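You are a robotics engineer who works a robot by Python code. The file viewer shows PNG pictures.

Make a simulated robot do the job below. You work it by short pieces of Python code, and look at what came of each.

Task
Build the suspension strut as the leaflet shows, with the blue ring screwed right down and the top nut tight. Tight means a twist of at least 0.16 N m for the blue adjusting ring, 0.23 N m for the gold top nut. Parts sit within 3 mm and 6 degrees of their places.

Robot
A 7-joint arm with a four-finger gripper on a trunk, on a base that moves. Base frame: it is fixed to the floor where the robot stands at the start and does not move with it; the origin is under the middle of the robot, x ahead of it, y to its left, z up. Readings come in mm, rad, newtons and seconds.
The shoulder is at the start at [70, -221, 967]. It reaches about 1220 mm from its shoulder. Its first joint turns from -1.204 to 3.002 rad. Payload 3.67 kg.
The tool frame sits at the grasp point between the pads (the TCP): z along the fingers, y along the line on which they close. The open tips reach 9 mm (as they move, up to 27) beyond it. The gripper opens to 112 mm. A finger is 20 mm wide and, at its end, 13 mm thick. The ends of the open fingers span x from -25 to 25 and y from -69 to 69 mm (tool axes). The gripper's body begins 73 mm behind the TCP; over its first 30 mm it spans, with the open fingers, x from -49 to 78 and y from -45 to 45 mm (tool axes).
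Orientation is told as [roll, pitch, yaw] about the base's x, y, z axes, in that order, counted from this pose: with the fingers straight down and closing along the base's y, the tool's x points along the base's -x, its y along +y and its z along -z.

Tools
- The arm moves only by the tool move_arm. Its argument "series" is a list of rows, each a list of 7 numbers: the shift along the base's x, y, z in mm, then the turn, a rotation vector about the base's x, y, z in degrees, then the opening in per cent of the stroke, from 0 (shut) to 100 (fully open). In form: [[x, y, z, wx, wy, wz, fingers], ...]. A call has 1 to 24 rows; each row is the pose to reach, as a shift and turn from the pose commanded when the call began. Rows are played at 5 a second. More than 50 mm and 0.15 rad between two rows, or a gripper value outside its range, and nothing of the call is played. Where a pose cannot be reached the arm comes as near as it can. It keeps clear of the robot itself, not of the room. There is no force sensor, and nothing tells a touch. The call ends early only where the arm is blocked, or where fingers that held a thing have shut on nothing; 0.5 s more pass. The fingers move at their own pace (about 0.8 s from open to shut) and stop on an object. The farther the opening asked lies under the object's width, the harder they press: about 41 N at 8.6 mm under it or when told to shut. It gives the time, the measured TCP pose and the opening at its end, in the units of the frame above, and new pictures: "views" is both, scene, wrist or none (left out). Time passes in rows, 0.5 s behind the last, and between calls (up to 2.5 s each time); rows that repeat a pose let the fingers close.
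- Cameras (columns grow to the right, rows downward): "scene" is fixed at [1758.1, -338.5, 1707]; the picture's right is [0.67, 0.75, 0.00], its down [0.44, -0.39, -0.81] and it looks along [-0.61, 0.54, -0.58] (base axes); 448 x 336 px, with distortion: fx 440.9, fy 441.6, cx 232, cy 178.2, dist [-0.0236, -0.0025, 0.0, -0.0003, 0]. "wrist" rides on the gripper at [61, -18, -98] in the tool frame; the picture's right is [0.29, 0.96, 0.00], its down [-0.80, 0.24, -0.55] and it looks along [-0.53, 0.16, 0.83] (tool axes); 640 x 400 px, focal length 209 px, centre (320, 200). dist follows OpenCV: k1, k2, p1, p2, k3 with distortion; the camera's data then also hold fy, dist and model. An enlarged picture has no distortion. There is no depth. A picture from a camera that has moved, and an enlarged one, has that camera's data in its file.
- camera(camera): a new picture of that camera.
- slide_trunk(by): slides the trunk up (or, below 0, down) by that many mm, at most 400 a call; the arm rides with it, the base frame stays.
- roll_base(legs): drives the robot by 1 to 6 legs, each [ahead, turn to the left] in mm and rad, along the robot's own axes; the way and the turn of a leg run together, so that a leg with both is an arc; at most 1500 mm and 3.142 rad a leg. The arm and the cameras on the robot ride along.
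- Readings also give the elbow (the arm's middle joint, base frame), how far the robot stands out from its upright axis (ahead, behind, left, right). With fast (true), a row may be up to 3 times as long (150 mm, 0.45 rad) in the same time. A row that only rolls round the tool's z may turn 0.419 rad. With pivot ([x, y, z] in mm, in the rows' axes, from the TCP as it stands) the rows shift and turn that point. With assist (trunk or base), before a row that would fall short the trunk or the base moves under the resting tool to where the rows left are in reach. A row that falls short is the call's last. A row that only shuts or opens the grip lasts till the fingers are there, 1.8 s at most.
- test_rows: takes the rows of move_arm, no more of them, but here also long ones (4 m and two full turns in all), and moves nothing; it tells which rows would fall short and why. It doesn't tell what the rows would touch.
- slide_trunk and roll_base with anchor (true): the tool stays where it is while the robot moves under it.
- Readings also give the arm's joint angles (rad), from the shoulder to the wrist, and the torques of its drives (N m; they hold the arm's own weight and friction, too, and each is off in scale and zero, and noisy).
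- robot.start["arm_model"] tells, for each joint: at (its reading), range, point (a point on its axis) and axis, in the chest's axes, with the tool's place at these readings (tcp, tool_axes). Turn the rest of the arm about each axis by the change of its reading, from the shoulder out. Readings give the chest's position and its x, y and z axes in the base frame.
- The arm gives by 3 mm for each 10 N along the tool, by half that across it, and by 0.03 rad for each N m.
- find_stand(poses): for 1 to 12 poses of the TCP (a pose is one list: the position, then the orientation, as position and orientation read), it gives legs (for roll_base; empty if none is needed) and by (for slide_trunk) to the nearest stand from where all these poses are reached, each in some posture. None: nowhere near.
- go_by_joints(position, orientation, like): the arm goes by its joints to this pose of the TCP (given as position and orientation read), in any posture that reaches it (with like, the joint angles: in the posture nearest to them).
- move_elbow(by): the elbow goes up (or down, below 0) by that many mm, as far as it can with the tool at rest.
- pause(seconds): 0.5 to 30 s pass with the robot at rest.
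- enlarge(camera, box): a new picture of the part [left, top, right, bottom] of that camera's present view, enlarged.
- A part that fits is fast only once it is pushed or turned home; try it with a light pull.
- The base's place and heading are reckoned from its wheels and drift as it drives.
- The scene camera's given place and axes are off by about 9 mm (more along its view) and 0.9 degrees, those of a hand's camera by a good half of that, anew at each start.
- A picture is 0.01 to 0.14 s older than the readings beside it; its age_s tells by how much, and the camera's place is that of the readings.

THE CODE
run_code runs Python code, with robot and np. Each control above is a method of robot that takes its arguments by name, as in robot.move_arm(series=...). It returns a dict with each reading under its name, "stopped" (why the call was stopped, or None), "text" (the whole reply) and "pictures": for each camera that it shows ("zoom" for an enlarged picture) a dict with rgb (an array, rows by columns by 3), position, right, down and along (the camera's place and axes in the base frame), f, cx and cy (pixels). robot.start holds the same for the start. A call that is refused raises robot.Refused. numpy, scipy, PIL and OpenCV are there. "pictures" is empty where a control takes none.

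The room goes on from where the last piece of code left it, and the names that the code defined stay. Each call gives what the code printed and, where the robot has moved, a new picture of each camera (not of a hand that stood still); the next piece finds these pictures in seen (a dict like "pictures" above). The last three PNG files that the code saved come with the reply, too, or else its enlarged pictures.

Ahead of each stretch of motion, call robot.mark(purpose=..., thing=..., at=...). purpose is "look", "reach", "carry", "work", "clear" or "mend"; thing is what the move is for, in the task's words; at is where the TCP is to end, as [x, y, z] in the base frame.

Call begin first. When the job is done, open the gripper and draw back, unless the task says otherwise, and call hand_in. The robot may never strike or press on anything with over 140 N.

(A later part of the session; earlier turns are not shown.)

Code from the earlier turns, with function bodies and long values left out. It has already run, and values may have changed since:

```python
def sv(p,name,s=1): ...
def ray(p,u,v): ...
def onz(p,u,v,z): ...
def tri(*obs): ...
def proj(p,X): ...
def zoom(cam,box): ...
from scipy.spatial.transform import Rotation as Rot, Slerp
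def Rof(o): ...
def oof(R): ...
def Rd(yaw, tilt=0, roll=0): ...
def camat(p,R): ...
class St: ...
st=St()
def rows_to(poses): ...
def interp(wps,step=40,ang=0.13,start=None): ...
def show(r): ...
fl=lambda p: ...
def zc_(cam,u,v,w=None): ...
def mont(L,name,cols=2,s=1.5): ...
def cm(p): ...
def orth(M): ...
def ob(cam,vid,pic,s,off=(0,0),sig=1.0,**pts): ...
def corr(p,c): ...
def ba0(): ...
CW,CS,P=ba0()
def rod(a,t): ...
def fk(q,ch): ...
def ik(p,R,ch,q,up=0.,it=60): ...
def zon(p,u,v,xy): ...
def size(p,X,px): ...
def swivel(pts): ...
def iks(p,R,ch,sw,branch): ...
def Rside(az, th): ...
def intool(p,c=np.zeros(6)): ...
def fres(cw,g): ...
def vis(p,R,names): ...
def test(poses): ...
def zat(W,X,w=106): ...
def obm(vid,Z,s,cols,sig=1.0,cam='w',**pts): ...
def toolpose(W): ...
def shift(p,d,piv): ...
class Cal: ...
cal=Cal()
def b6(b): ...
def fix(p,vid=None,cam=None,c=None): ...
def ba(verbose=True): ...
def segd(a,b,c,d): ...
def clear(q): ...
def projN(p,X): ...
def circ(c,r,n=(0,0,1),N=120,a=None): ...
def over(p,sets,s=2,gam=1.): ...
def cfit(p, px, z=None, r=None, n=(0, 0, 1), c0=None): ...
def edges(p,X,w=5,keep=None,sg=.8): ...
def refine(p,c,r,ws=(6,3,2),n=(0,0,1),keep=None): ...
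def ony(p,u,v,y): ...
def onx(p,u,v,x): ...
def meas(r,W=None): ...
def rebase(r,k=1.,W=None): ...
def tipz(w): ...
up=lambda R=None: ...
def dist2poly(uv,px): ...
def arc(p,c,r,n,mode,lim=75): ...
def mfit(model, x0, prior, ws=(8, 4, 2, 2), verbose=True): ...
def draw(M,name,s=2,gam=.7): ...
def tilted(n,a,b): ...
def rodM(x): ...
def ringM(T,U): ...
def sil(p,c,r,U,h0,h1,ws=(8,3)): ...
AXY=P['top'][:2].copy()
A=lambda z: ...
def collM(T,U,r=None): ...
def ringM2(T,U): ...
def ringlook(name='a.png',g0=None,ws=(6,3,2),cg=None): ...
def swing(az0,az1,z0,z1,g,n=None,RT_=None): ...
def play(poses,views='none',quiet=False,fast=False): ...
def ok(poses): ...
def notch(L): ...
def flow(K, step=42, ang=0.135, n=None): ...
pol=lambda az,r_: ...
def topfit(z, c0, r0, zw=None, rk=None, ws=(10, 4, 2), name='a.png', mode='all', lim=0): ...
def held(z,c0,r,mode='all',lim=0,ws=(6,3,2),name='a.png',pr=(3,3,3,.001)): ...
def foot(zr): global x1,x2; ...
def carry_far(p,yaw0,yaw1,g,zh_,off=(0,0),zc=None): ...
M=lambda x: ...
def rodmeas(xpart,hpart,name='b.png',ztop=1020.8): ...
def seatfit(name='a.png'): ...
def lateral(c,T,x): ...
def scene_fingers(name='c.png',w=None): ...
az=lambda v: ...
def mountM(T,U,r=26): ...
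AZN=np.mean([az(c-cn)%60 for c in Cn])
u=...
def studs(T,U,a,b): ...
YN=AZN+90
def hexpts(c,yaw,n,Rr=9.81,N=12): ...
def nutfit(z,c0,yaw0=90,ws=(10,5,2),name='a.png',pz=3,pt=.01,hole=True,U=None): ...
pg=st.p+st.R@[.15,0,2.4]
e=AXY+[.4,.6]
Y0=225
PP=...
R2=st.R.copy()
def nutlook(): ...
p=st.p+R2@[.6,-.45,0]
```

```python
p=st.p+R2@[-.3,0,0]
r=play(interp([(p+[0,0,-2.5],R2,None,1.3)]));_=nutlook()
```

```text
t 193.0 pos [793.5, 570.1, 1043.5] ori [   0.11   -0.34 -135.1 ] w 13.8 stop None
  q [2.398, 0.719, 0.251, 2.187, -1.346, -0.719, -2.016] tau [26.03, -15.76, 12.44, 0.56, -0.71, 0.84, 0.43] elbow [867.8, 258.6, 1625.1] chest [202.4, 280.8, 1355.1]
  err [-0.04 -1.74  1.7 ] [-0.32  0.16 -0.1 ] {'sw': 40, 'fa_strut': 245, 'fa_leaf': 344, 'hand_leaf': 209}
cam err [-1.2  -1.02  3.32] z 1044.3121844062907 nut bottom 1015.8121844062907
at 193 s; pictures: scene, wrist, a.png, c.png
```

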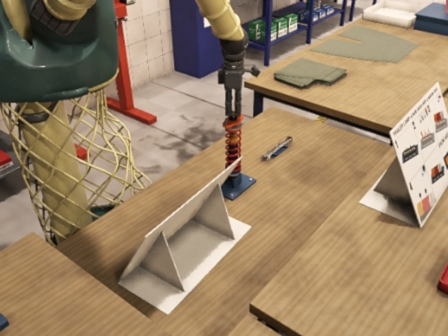

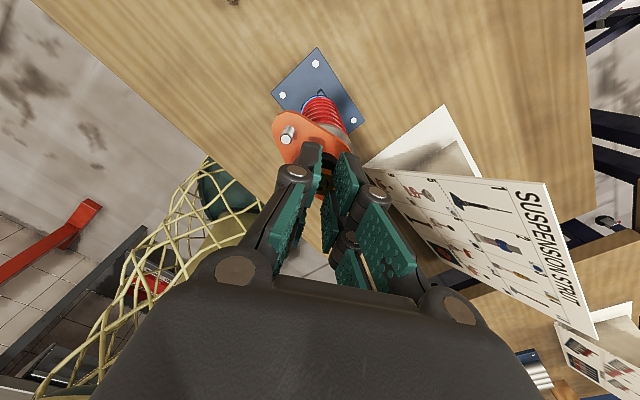

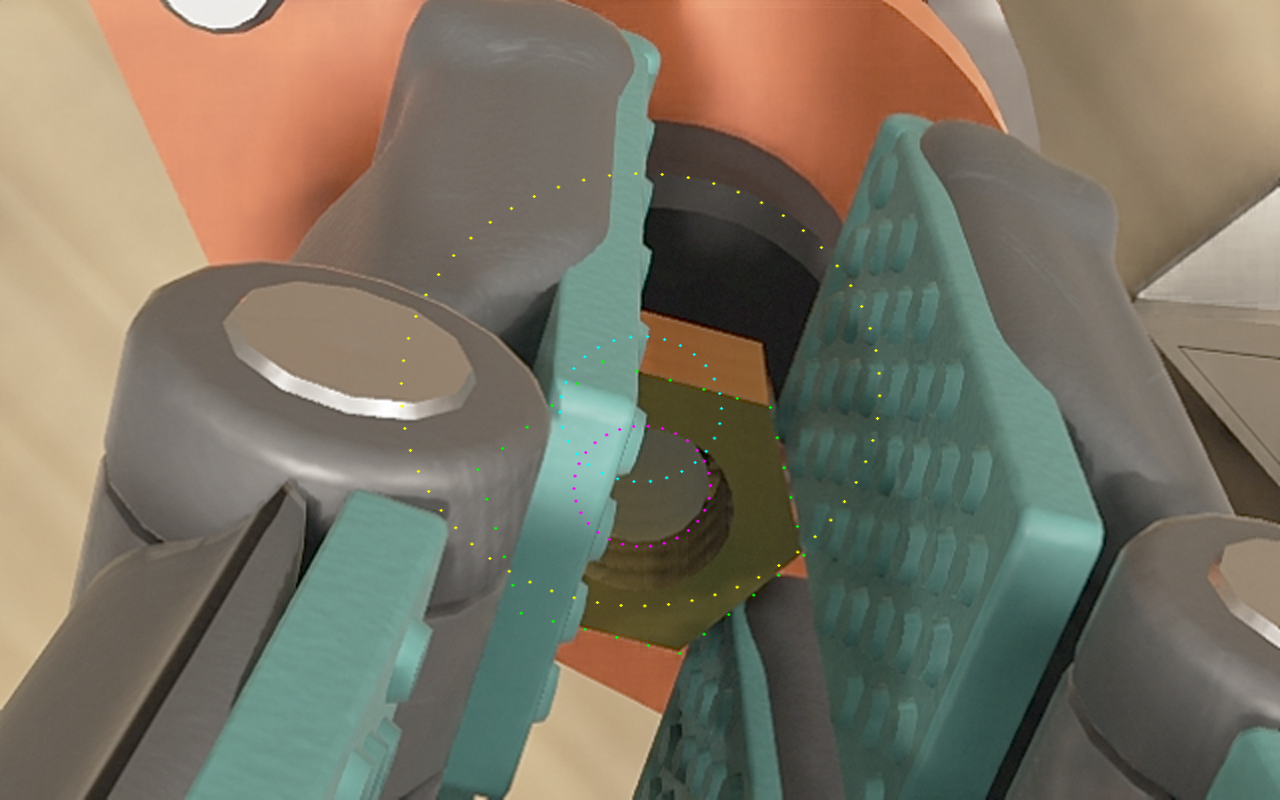

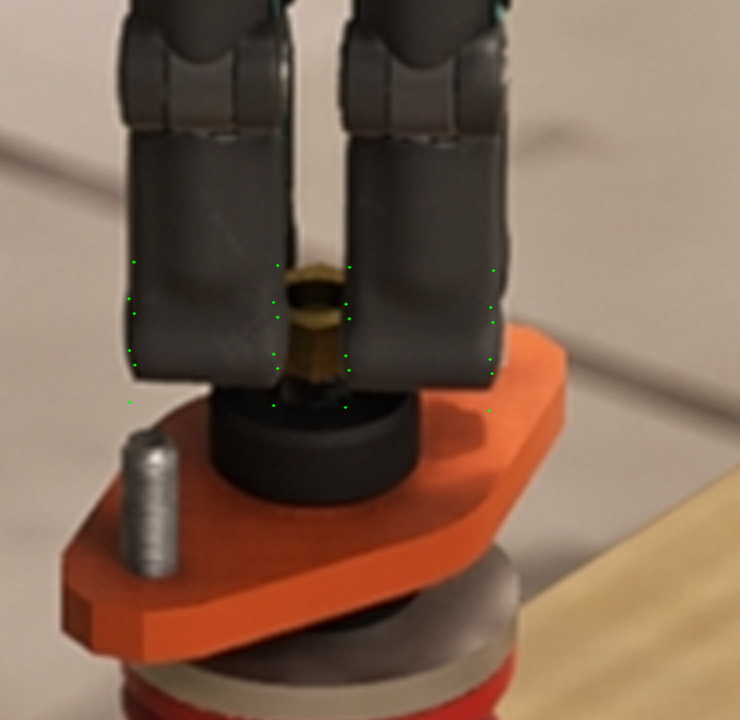

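```python
def spin(y0,y1,p0,p1,g,n=None):
    n=n or int(np.ceil(abs(y1-y0)/15));return [(p0+(p1-p0)*i/n,Rd(y0+(y1-y0)*i/n),g) for i in range(1,n+1)]
def playspin(PP,**k):
    try:return play(PP,**k)
    except robot.Refused as ex:
        print('refused:',str(ex)[:120]);return play(PP,fast=True,**k)
NXY=st.p[:2].copy();print(NXY)
p0=st.p.copy();p1=p0+[0,-.5,-1.1];PP=spin(225,-135,p0,p1,0)
if ok(PP):
    robot.mark(purpose='work',thing='gold top nut',at=list(p1))
    r=playspin(PP);_=nutlook()
```

```text
[793.54 571.84]
would fall short: row 13, 14, 15, 16, 17, 18, 19, 20 (row 13: joint 7 at its end (1 is at the shoulder); short by 0.0 mm and 1.833 rad; another posture of the arm reaches the last pose; with assist the robot looks for a place from which the rows are in reach)
at 193 s; pictures: scene, wrist
```

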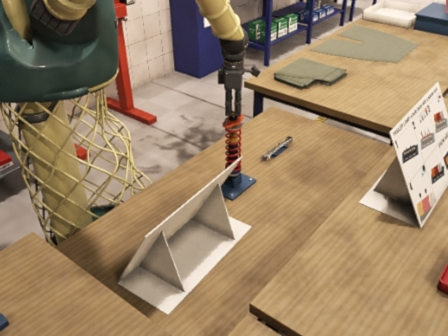

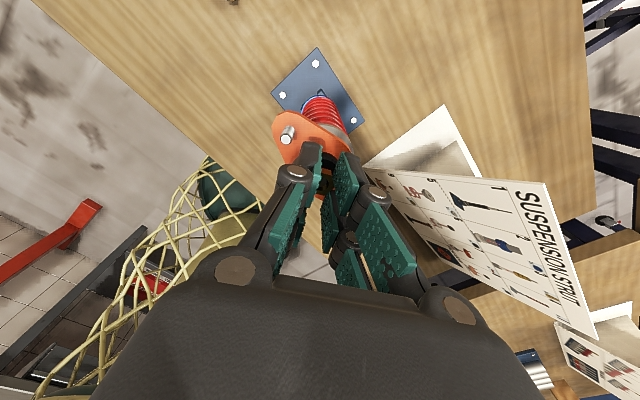

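```python
def rows_to(poses):
    out=[];prev=np.zeros(3)
    for p,R,g in poses:
        v=Rot.from_matrix(R@st.R.T).as_rotvec();a=np.linalg.norm(v)
        ax=v/a if a>1e-6 else (prev/np.linalg.norm(prev) if np.linalg.norm(prev)>1e-6 else np.array([0,0,1.]))
        v=min([ax*(a+2*np.pi*k) for k in(-2,-1,0,1)],key=lambda w:np.linalg.norm(w-prev));prev=v
        out.append([*(np.array(p)-st.p),*np.degrees(v),float(g)])
    return out
print(np.array(rows_to(PP))[[0,11,12,23]])
if ok(PP):
    robot.mark(purpose='work',thing='gold top nut',at=list(p1))
    r=playspin(PP);_=nutlook()
```

```text
[[   0.     -0.02   -0.05    0.      0.    -15.      0.  ]
 [   0.     -0.25   -0.55   -0.     -0.   -180.      0.  ]
 [   0.     -0.27   -0.6    -0.     -0.   -195.      0.  ]
 [   0.     -0.5    -1.1    -0.     -0.   -360.      0.  ]]
every row is in reach
t 198.2 pos [793.0, 569.9, 1043.4] ori [   0.      0.17 -135.05] w 13.8 stop None
  q [2.377, -0.122, -0.295, 2.19, 0.929, -0.363, 2.283] tau [28.07, 0.12, -2.2, 0.34, -0.45, -0.82, 0.28] elbow [601.9, 553.8, 1705.7] chest [201.6, 281.9, 1355.2]
  err [-0.54 -1.44  2.7 ] [ 0.12 -0.12 -0.05] {'sw': -17, 'fa_strut': 243, 'fa_leaf': 342, 'hand_leaf': 208}
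cam err [-1.11 -0.35  1.14] z 1042.6206253722387 nut bottom 1014.1206253722387
at 198 s; pictures: scene, wrist, a.png, c.png
```

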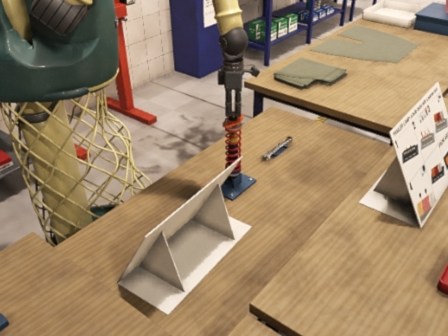

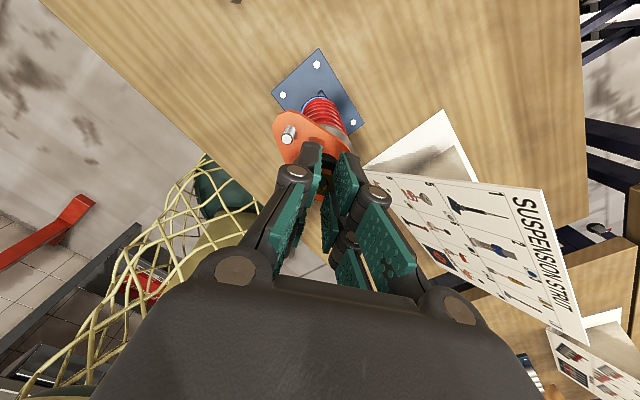

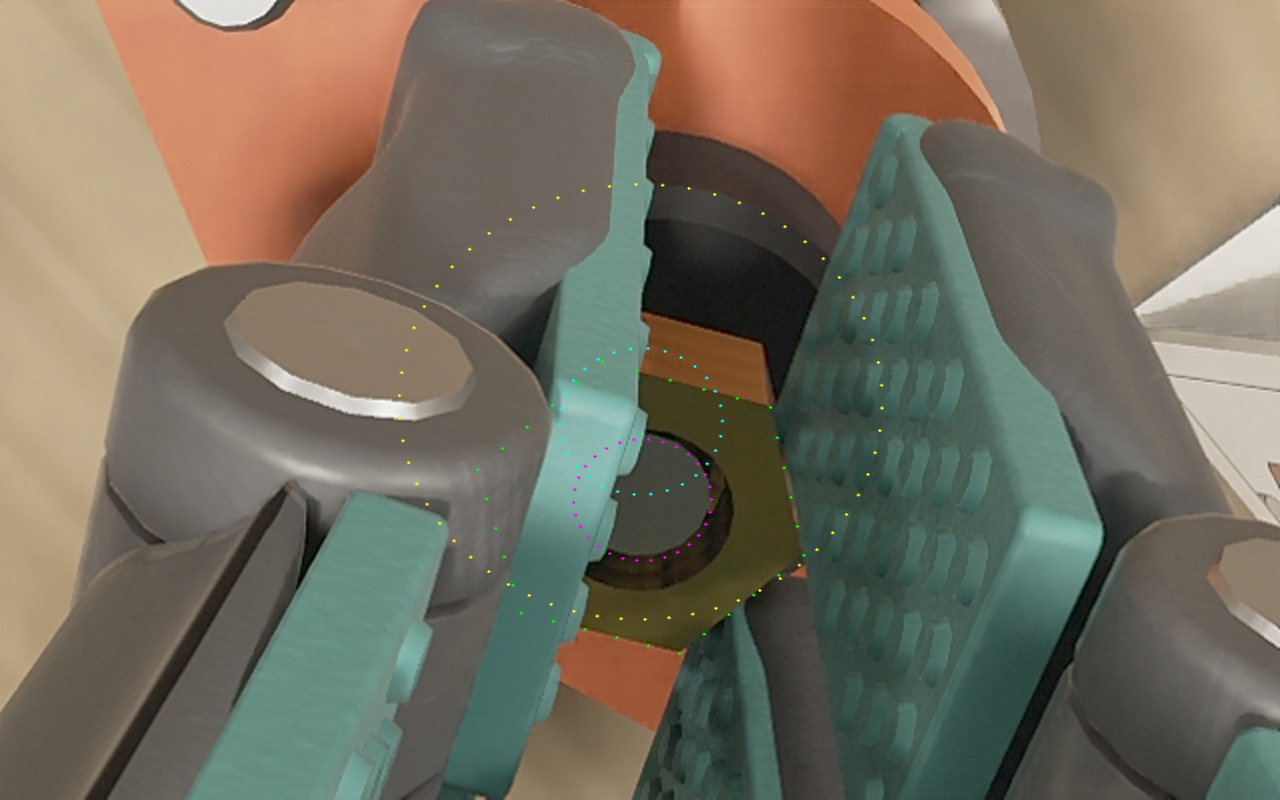

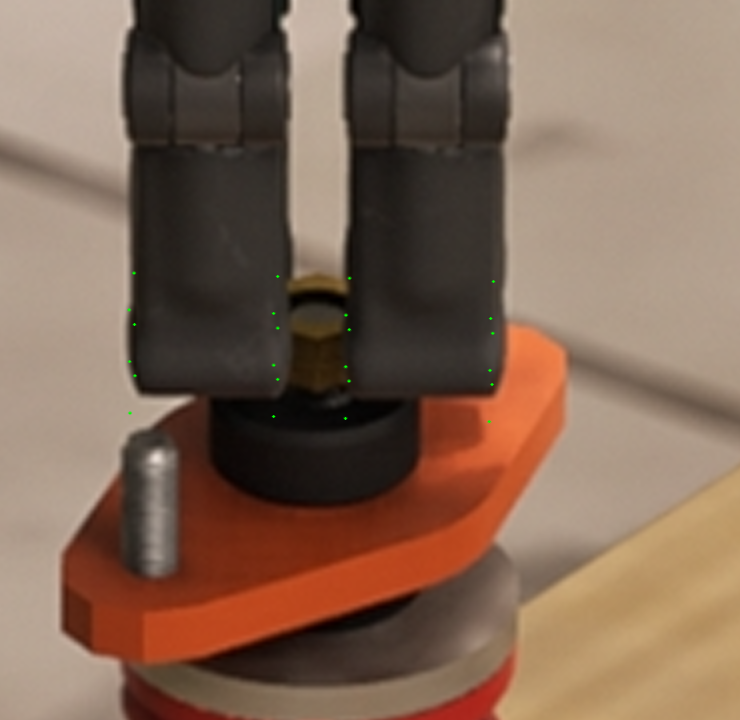

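```python
zg=1042.5
def rewind(zg,y0=-135,y1=225):
    q=np.r_[st.p[:2],zg-.3];up_=np.r_[st.p[:2],zg+9];e=np.r_[NXY+[-.1,-.6],zg+9]
    PP=[(q,st.R,st.g),(q,st.R,19),(up_,st.R,19)]+spin(y0,y1,up_,e,19,17)+[(e,Rd(y1),19),(e-[0,0,5],Rd(y1),19),(e-[0,0,9],Rd(y1),19)]
    return playspin(PP)
r=rewind(zg);_=nutlook();xn=nutfit(_[0],[.35,0,20.4],ws=(10,5,2),name='b.png',pz=.3)
```

```text
t 203.2 pos [792.6, 570.7, 1043.0] ori [   0.      0.06 -134.93] w 21.5 stop None
  q [2.395, 0.731, 0.258, 2.194, -1.368, -0.723, -2.002] tau [28.32, -15.5, 12.64, 1.72, -0.33, -0.44, 0.62] elbow [868.5, 254.2, 1619.0] chest [203.1, 281.1, 1355.6]
  err [-0.84 -0.54  0.5 ] [ 0.04 -0.04  0.07] {'sw': 41, 'fa_strut': 244, 'fa_leaf': 343, 'hand_leaf': 210}
cam err [-2.58 -0.83  1.51] z 1043.5067034367726 nut bottom 1015.0067034367726
nut [ 1.68  0.79 20.27 89.37  0.    0.  ] 0.47
at 203 s; pictures: scene, wrist, a.png, c.png, b.png
```

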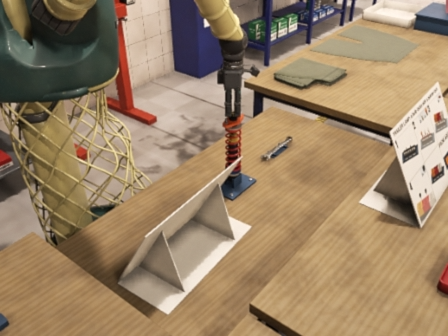

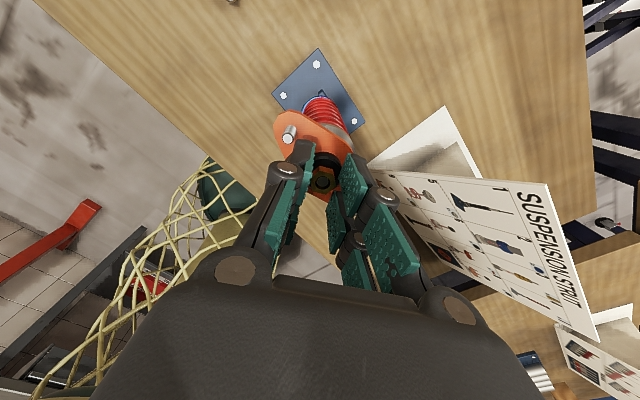

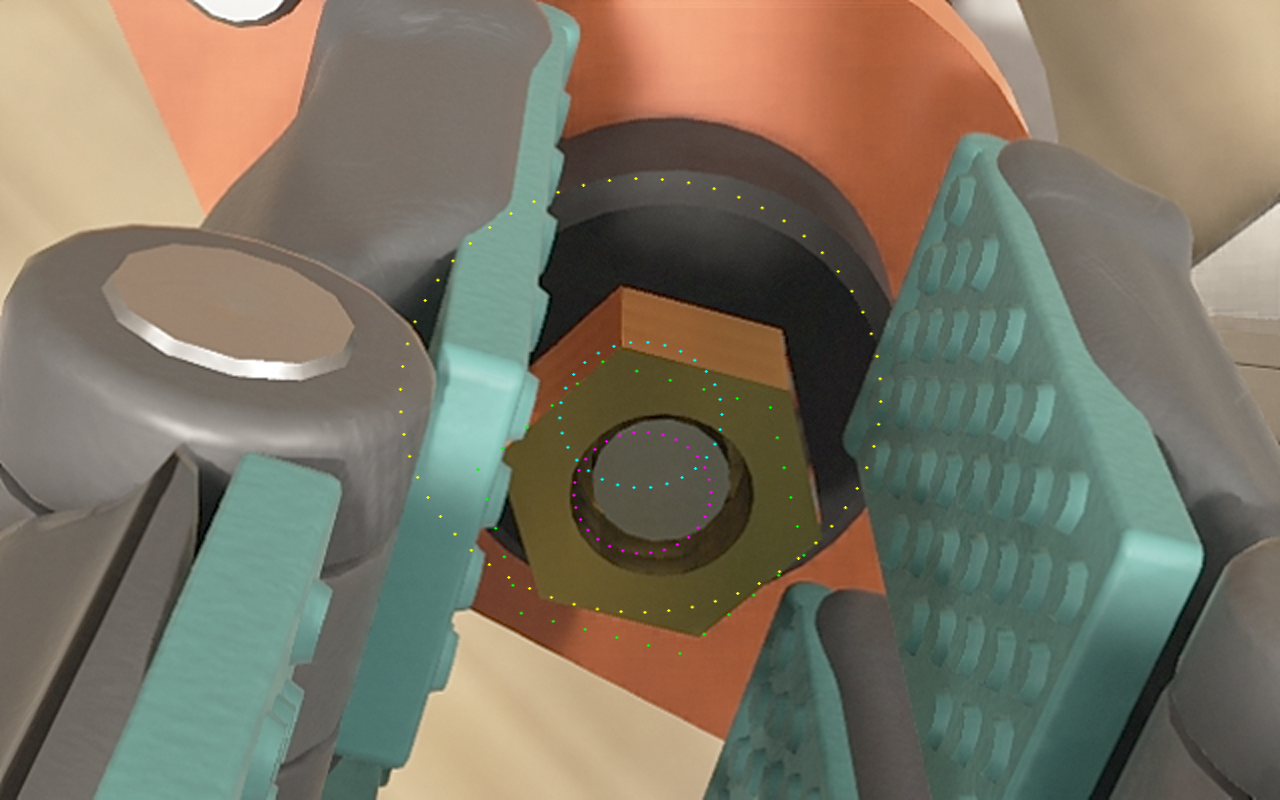

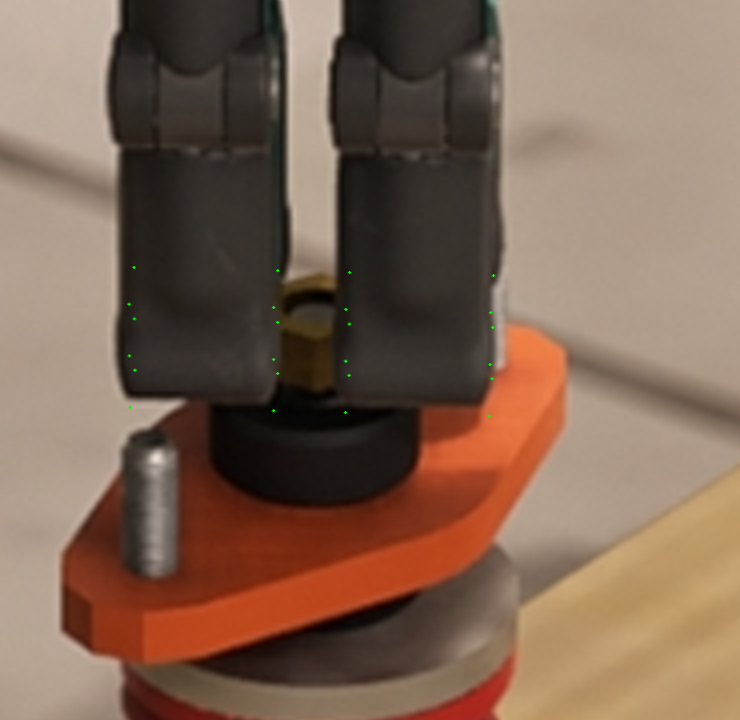

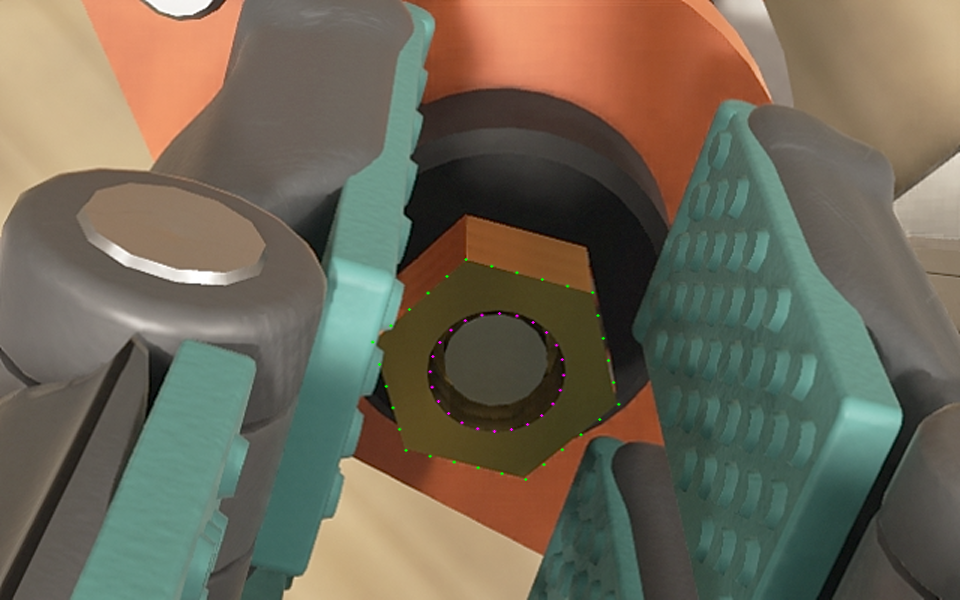

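```python
p0=st.p+.8*(st.R@[xn[0]-.35,xn[1],0]);NXY=p0[:2]+[.1,.6];print(p0);p1=np.array([793.7,571.1,zg-1.6])
r=playspin([(p0,st.R,19),(p0,st.R,19),(p0,st.R,0)]+spin(225,-135,p0,p1,0,21));_=nutlook();zg-=1.5
```

```text
[ 794.63  571.55 1042.5 ]
t 208.7 pos [793.8, 569.8, 1042.2] ori [   0.06    0.06 -135.45] w 13.6 stop None
  q [2.381, -0.11, -0.284, 2.19, 0.895, -0.349, 2.32] tau [31.56, -1.38, -0.48, 0.54, -0.02, -1.14, 0.47] elbow [603.6, 548.2, 1705.3] chest [200.8, 280.6, 1356.1]
  err [ 0.1 -1.3  1.3] [-0.   -0.08 -0.45] {'sw': -16, 'fa_strut': 243, 'fa_leaf': 342, 'hand_leaf': 209}
cam err [-0.57 -0.31  0.58] z 1041.8422306099233 nut bottom 1013.3422306099233
at 209 s; pictures: scene, wrist, a.png, c.png
```

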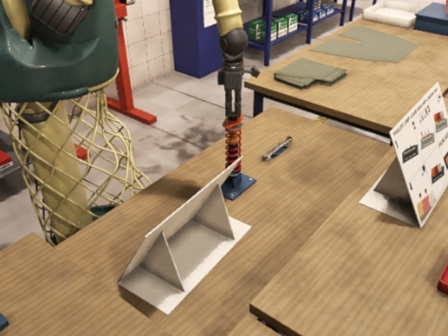

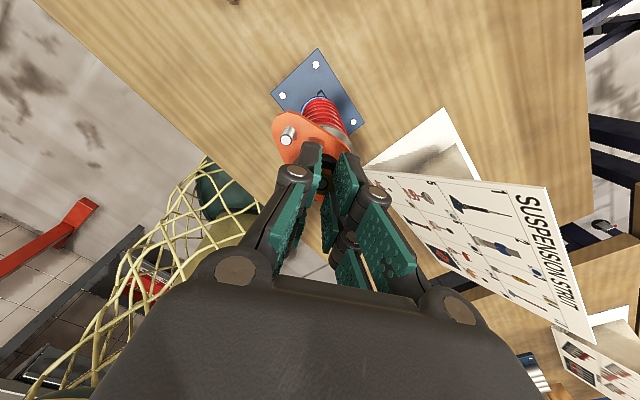

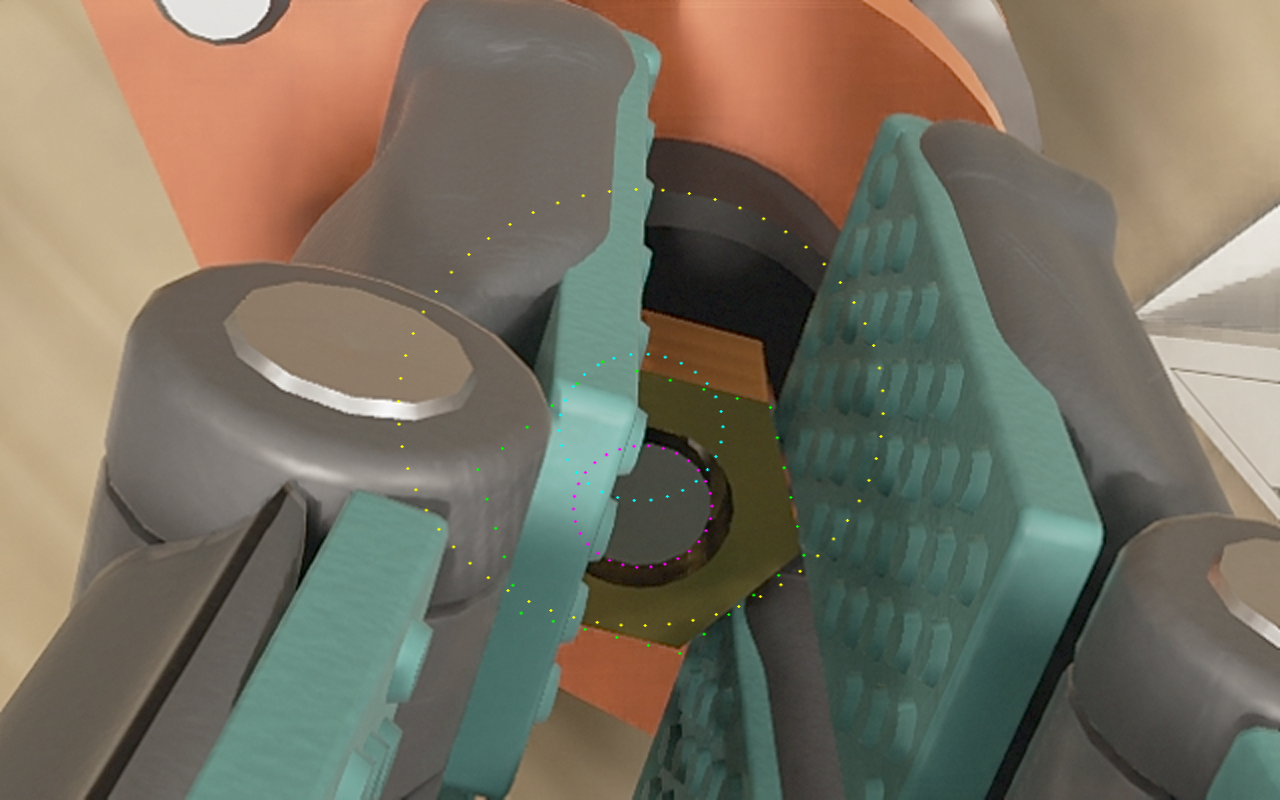

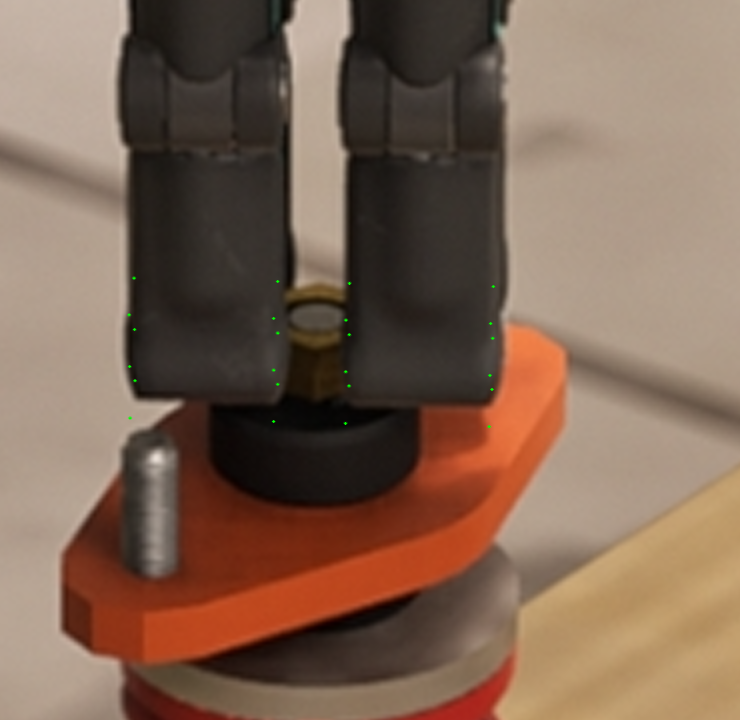

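```python
zg=1040.9
r=rewind(zg);z=zc_('wrist',321,175);xn=nutfit(z,[.35,0,20.4],ws=(10,5,2),name='b.png',pz=.3)
if np.hypot(xn[0]-.35,xn[1])<2.2 and abs(xn[3]-90)<5:
    p0=st.p+.8*(st.R@[xn[0]-.35,xn[1],0]);print(p0);p1=np.array([793.7,571.1,zg-1.6])
    r=playspin([(p0,st.R,19),(p0,st.R,19),(p0,st.R,0)]+spin(225,-125,p0,p1,0,21));_=nutlook()
```

```text
t 214.1 pos [793.3, 570.3, 1041.4] ori [   0.06   -0.11 -135.05] w 21.6 stop None
  q [2.386, 0.745, 0.271, 2.187, -1.372, -0.738, -2.005] tau [27.61, -15.52, 13.47, 1.32, -0.53, -0.41, 0.55] elbow [870.4, 251.5, 1614.7] chest [199.8, 280.9, 1354.4]
  err [-1.33 -1.25  0.5 ] [-0.12  0.04 -0.05] {'sw': 42, 'fa_strut': 243, 'fa_leaf': 342, 'hand_leaf': 208}
nut [-0.51 -0.35 19.91 90.01  0.   -0.  ] 0.41
[ 793.95  571.26 1040.9 ]
t 219.6 pos [794.4, 570.0, 1039.2] ori [   0.      0.06 -125.25] w 13.4 stop None
  q [2.396, -0.042, -0.243, 2.19, 0.726, -0.293, 2.286] tau [33.5, -3.0, -0.73, -1.47, -0.12, -0.53, 0.43] elbow [632.6, 528.1, 1712.7] chest [202.9, 280.3, 1355.2]
  err [ 0.7 -1.1 -0.1] [ 0.05 -0.03 -0.25] {'sw': -11, 'fa_strut': 241, 'fa_leaf': 341, 'hand_leaf': 207}
cam err [-1.62  0.02  1.18] z 1039.8416016569918 nut bottom 1011.3416016569918
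at 220 s; pictures: scene, wrist, b.png, a.png, c.png
```

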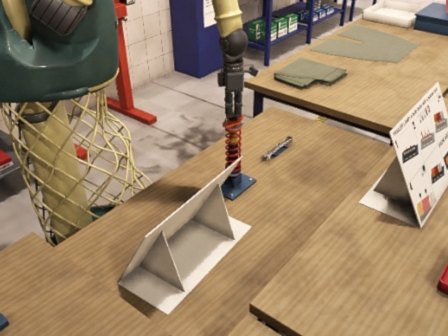

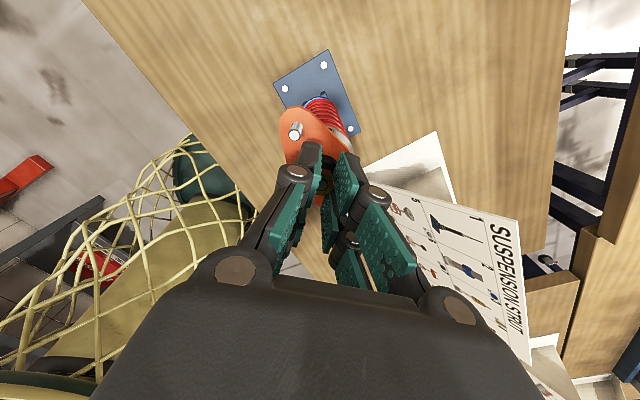

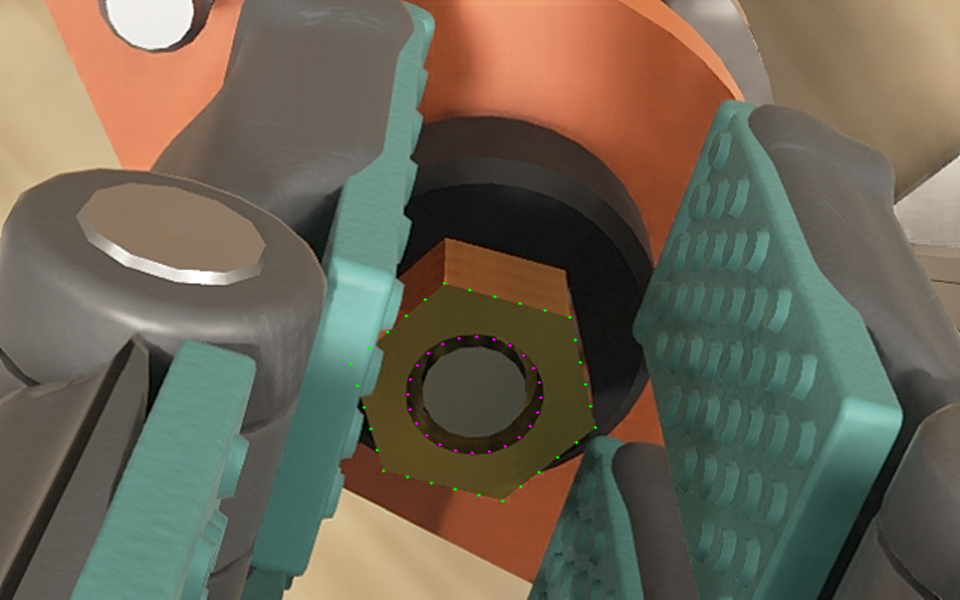

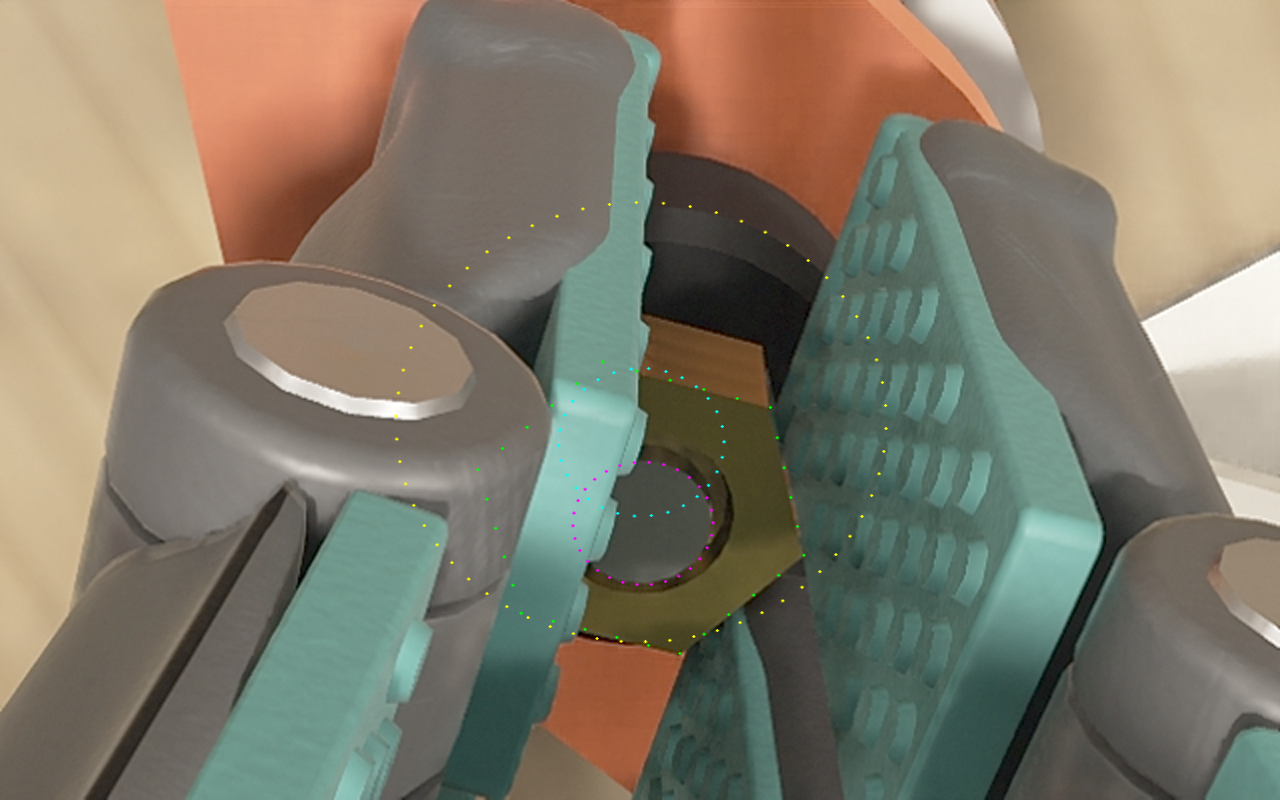

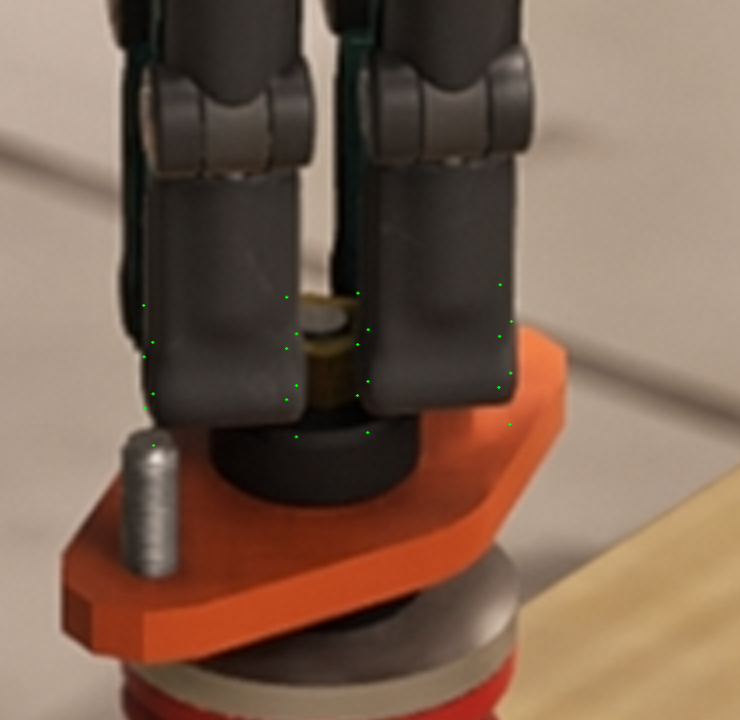

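```python
r=playspin(spin(-125,-150,st.p.copy(),st.p+[0,0,-.1],0,5));_=nutlook();print(np.degrees(Rot.from_matrix(toolpose(_[0])[1]@st.R.T).as_rotvec()))
```

```text
t 220.8 pos [794.4, 570.0, 1039.1] ori [   0.      0.11 -149.77] w 13.4 stop None
  q [2.377, -0.11, -0.286, 2.192, 0.918, -0.347, 2.546] tau [32.11, -1.5, -3.65, 1.15, -0.67, -0.98, 0.36] elbow [607.5, 554.3, 1705.4] chest [203.0, 280.6, 1355.2]
  err [ 0.7 -1.1 -0.1] [ 0.06 -0.1   0.23] {'sw': -16, 'fa_strut': 241, 'fa_leaf': 340, 'hand_leaf': 208}
cam err [-0.72 -0.95  0.57] z 1039.434177775744 nut bottom 1010.934177775744
[ 0.08 -0.22  0.18]
at 221 s; pictures: scene, wrist, a.png, c.png
```

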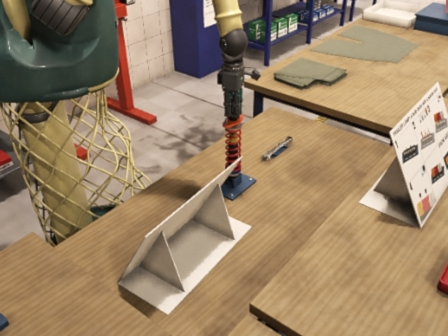

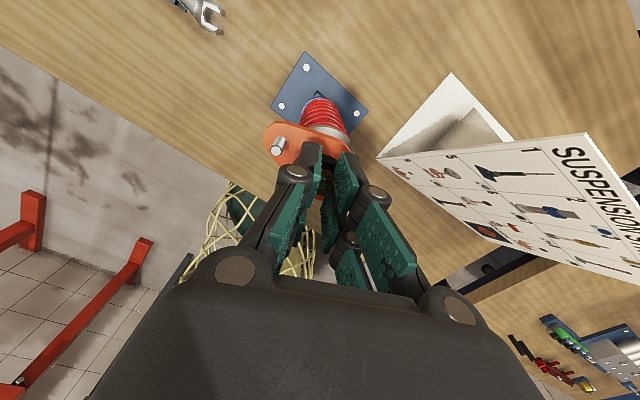

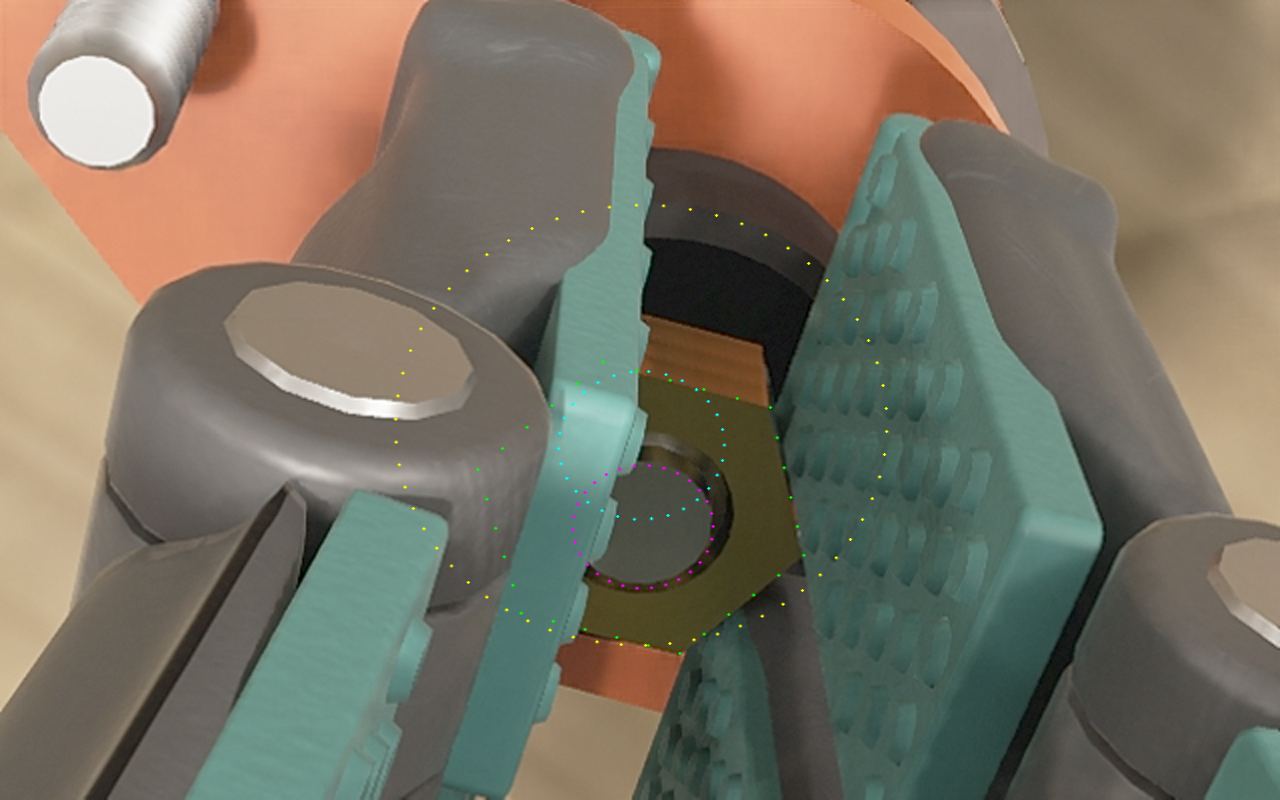

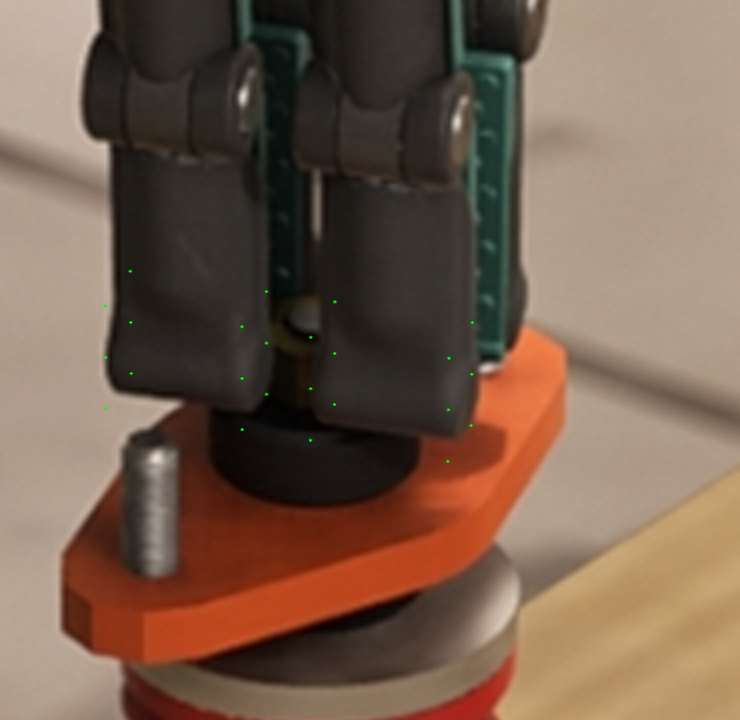

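```python
PP=spin(-150,-178,st.p.copy(),st.p+[0,0,-.1],0,5)
if ok(PP):
    r=playspin(PP);_=nutlook();print(np.degrees(Rot.from_matrix(toolpose(_[0])[1]@st.R.T).as_rotvec()))
```

```text
every row is in reach
t 222.1 pos [794.4, 570.0, 1038.9] ori [  -0.06    0.23 -178.02] w 13.4 stop None
  q [2.346, -0.204, -0.351, 2.19, 1.096, -0.436, 2.899] tau [32.87, -0.31, -4.5, -0.19, -0.14, -1.04, 0.35] elbow [570.2, 583.8, 1691.6] chest [203.0, 280.2, 1355.2]
  err [ 0.7 -1.1 -0.2] [ 0.07 -0.23 -0.02] {'sw': -23, 'fa_strut': 241, 'fa_leaf': 341, 'hand_leaf': 207}
cam err [-1.34 -0.23  0.4 ] z 1039.1979348774569 nut bottom 1010.6979348774569
[-0.12 -0.23 -0.01]
at 222 s; pictures: scene, wrist, a.png, c.png
```

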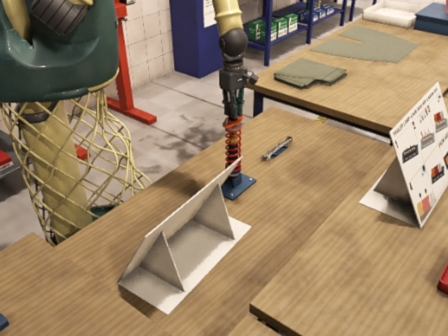

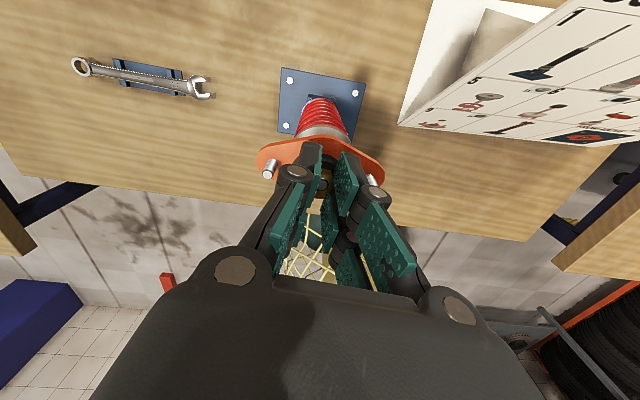

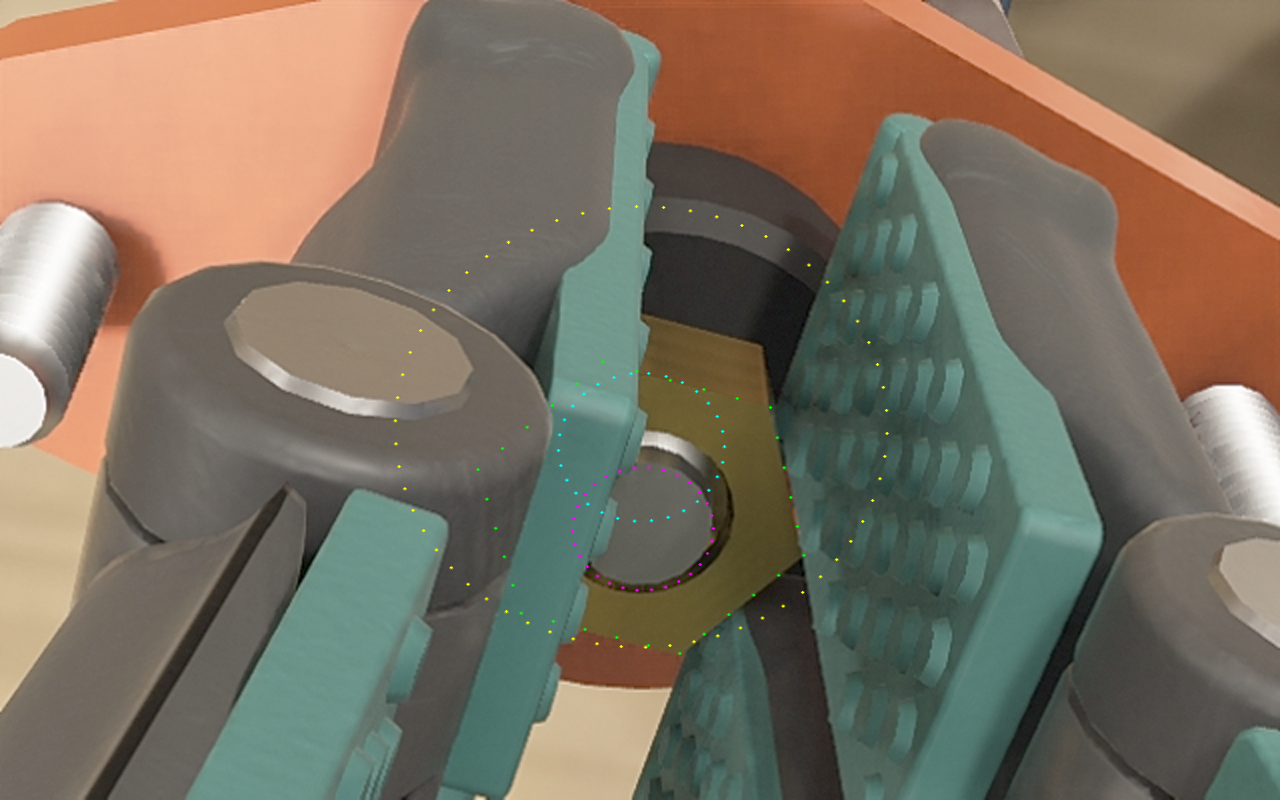

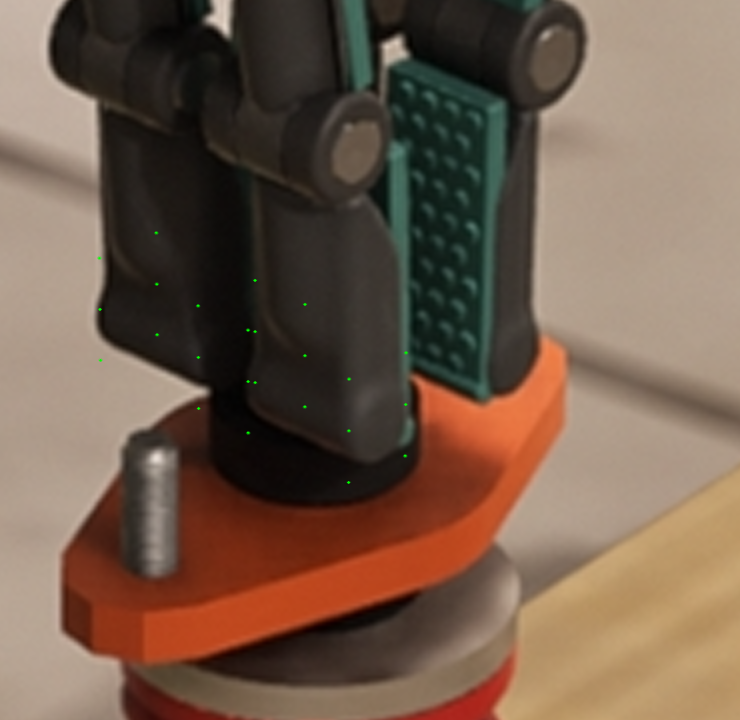

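```python
zg=1039.2;NXY=np.array([794.0,571.8])
r=rewind(zg,-178,122);z=zc_('wrist',321,175);xn=nutfit(z,[.35,0,20.4],ws=(10,5,2),name='b.png',pz=.3)
s_=zc_('scene',234,112);S=fix(s_)
im=over(S,[hexpts(A(1019),AZN*0+122+90,[0,0,1],N=1),hexpts(A(1010.8),122+90,[0,0,1],N=1),circ(A(1020.8),4,N=8),circ(A(1010.8),13.5,N=12)],8,.55)[1250:1750,1450:2050];sv(im,'c.png',2)
```

```text
t 227.4 pos [792.8, 570.5, 1040.9] ori [  0.06  -0.06 121.75] w 21.6 stop None
  q [2.436, 0.52, 0.103, 2.189, -1.169, -0.504, -0.323] tau [29.92, -13.26, 7.93, 0.02, -0.38, -0.37, 0.68] elbow [814.7, 325.0, 1676.1] chest [202.6, 280.4, 1354.9]
  err [-1.1 -0.7  1.7] [ 0.02  0.08 -0.25] {'sw': 27, 'fa_strut': 242, 'fa_leaf': 342, 'hand_leaf': 209}
nut [ 1.17  0.03 20.05 89.44 -0.    0.  ] 0.39
at 227 s; pictures: scene, wrist, b.png, c.png
```

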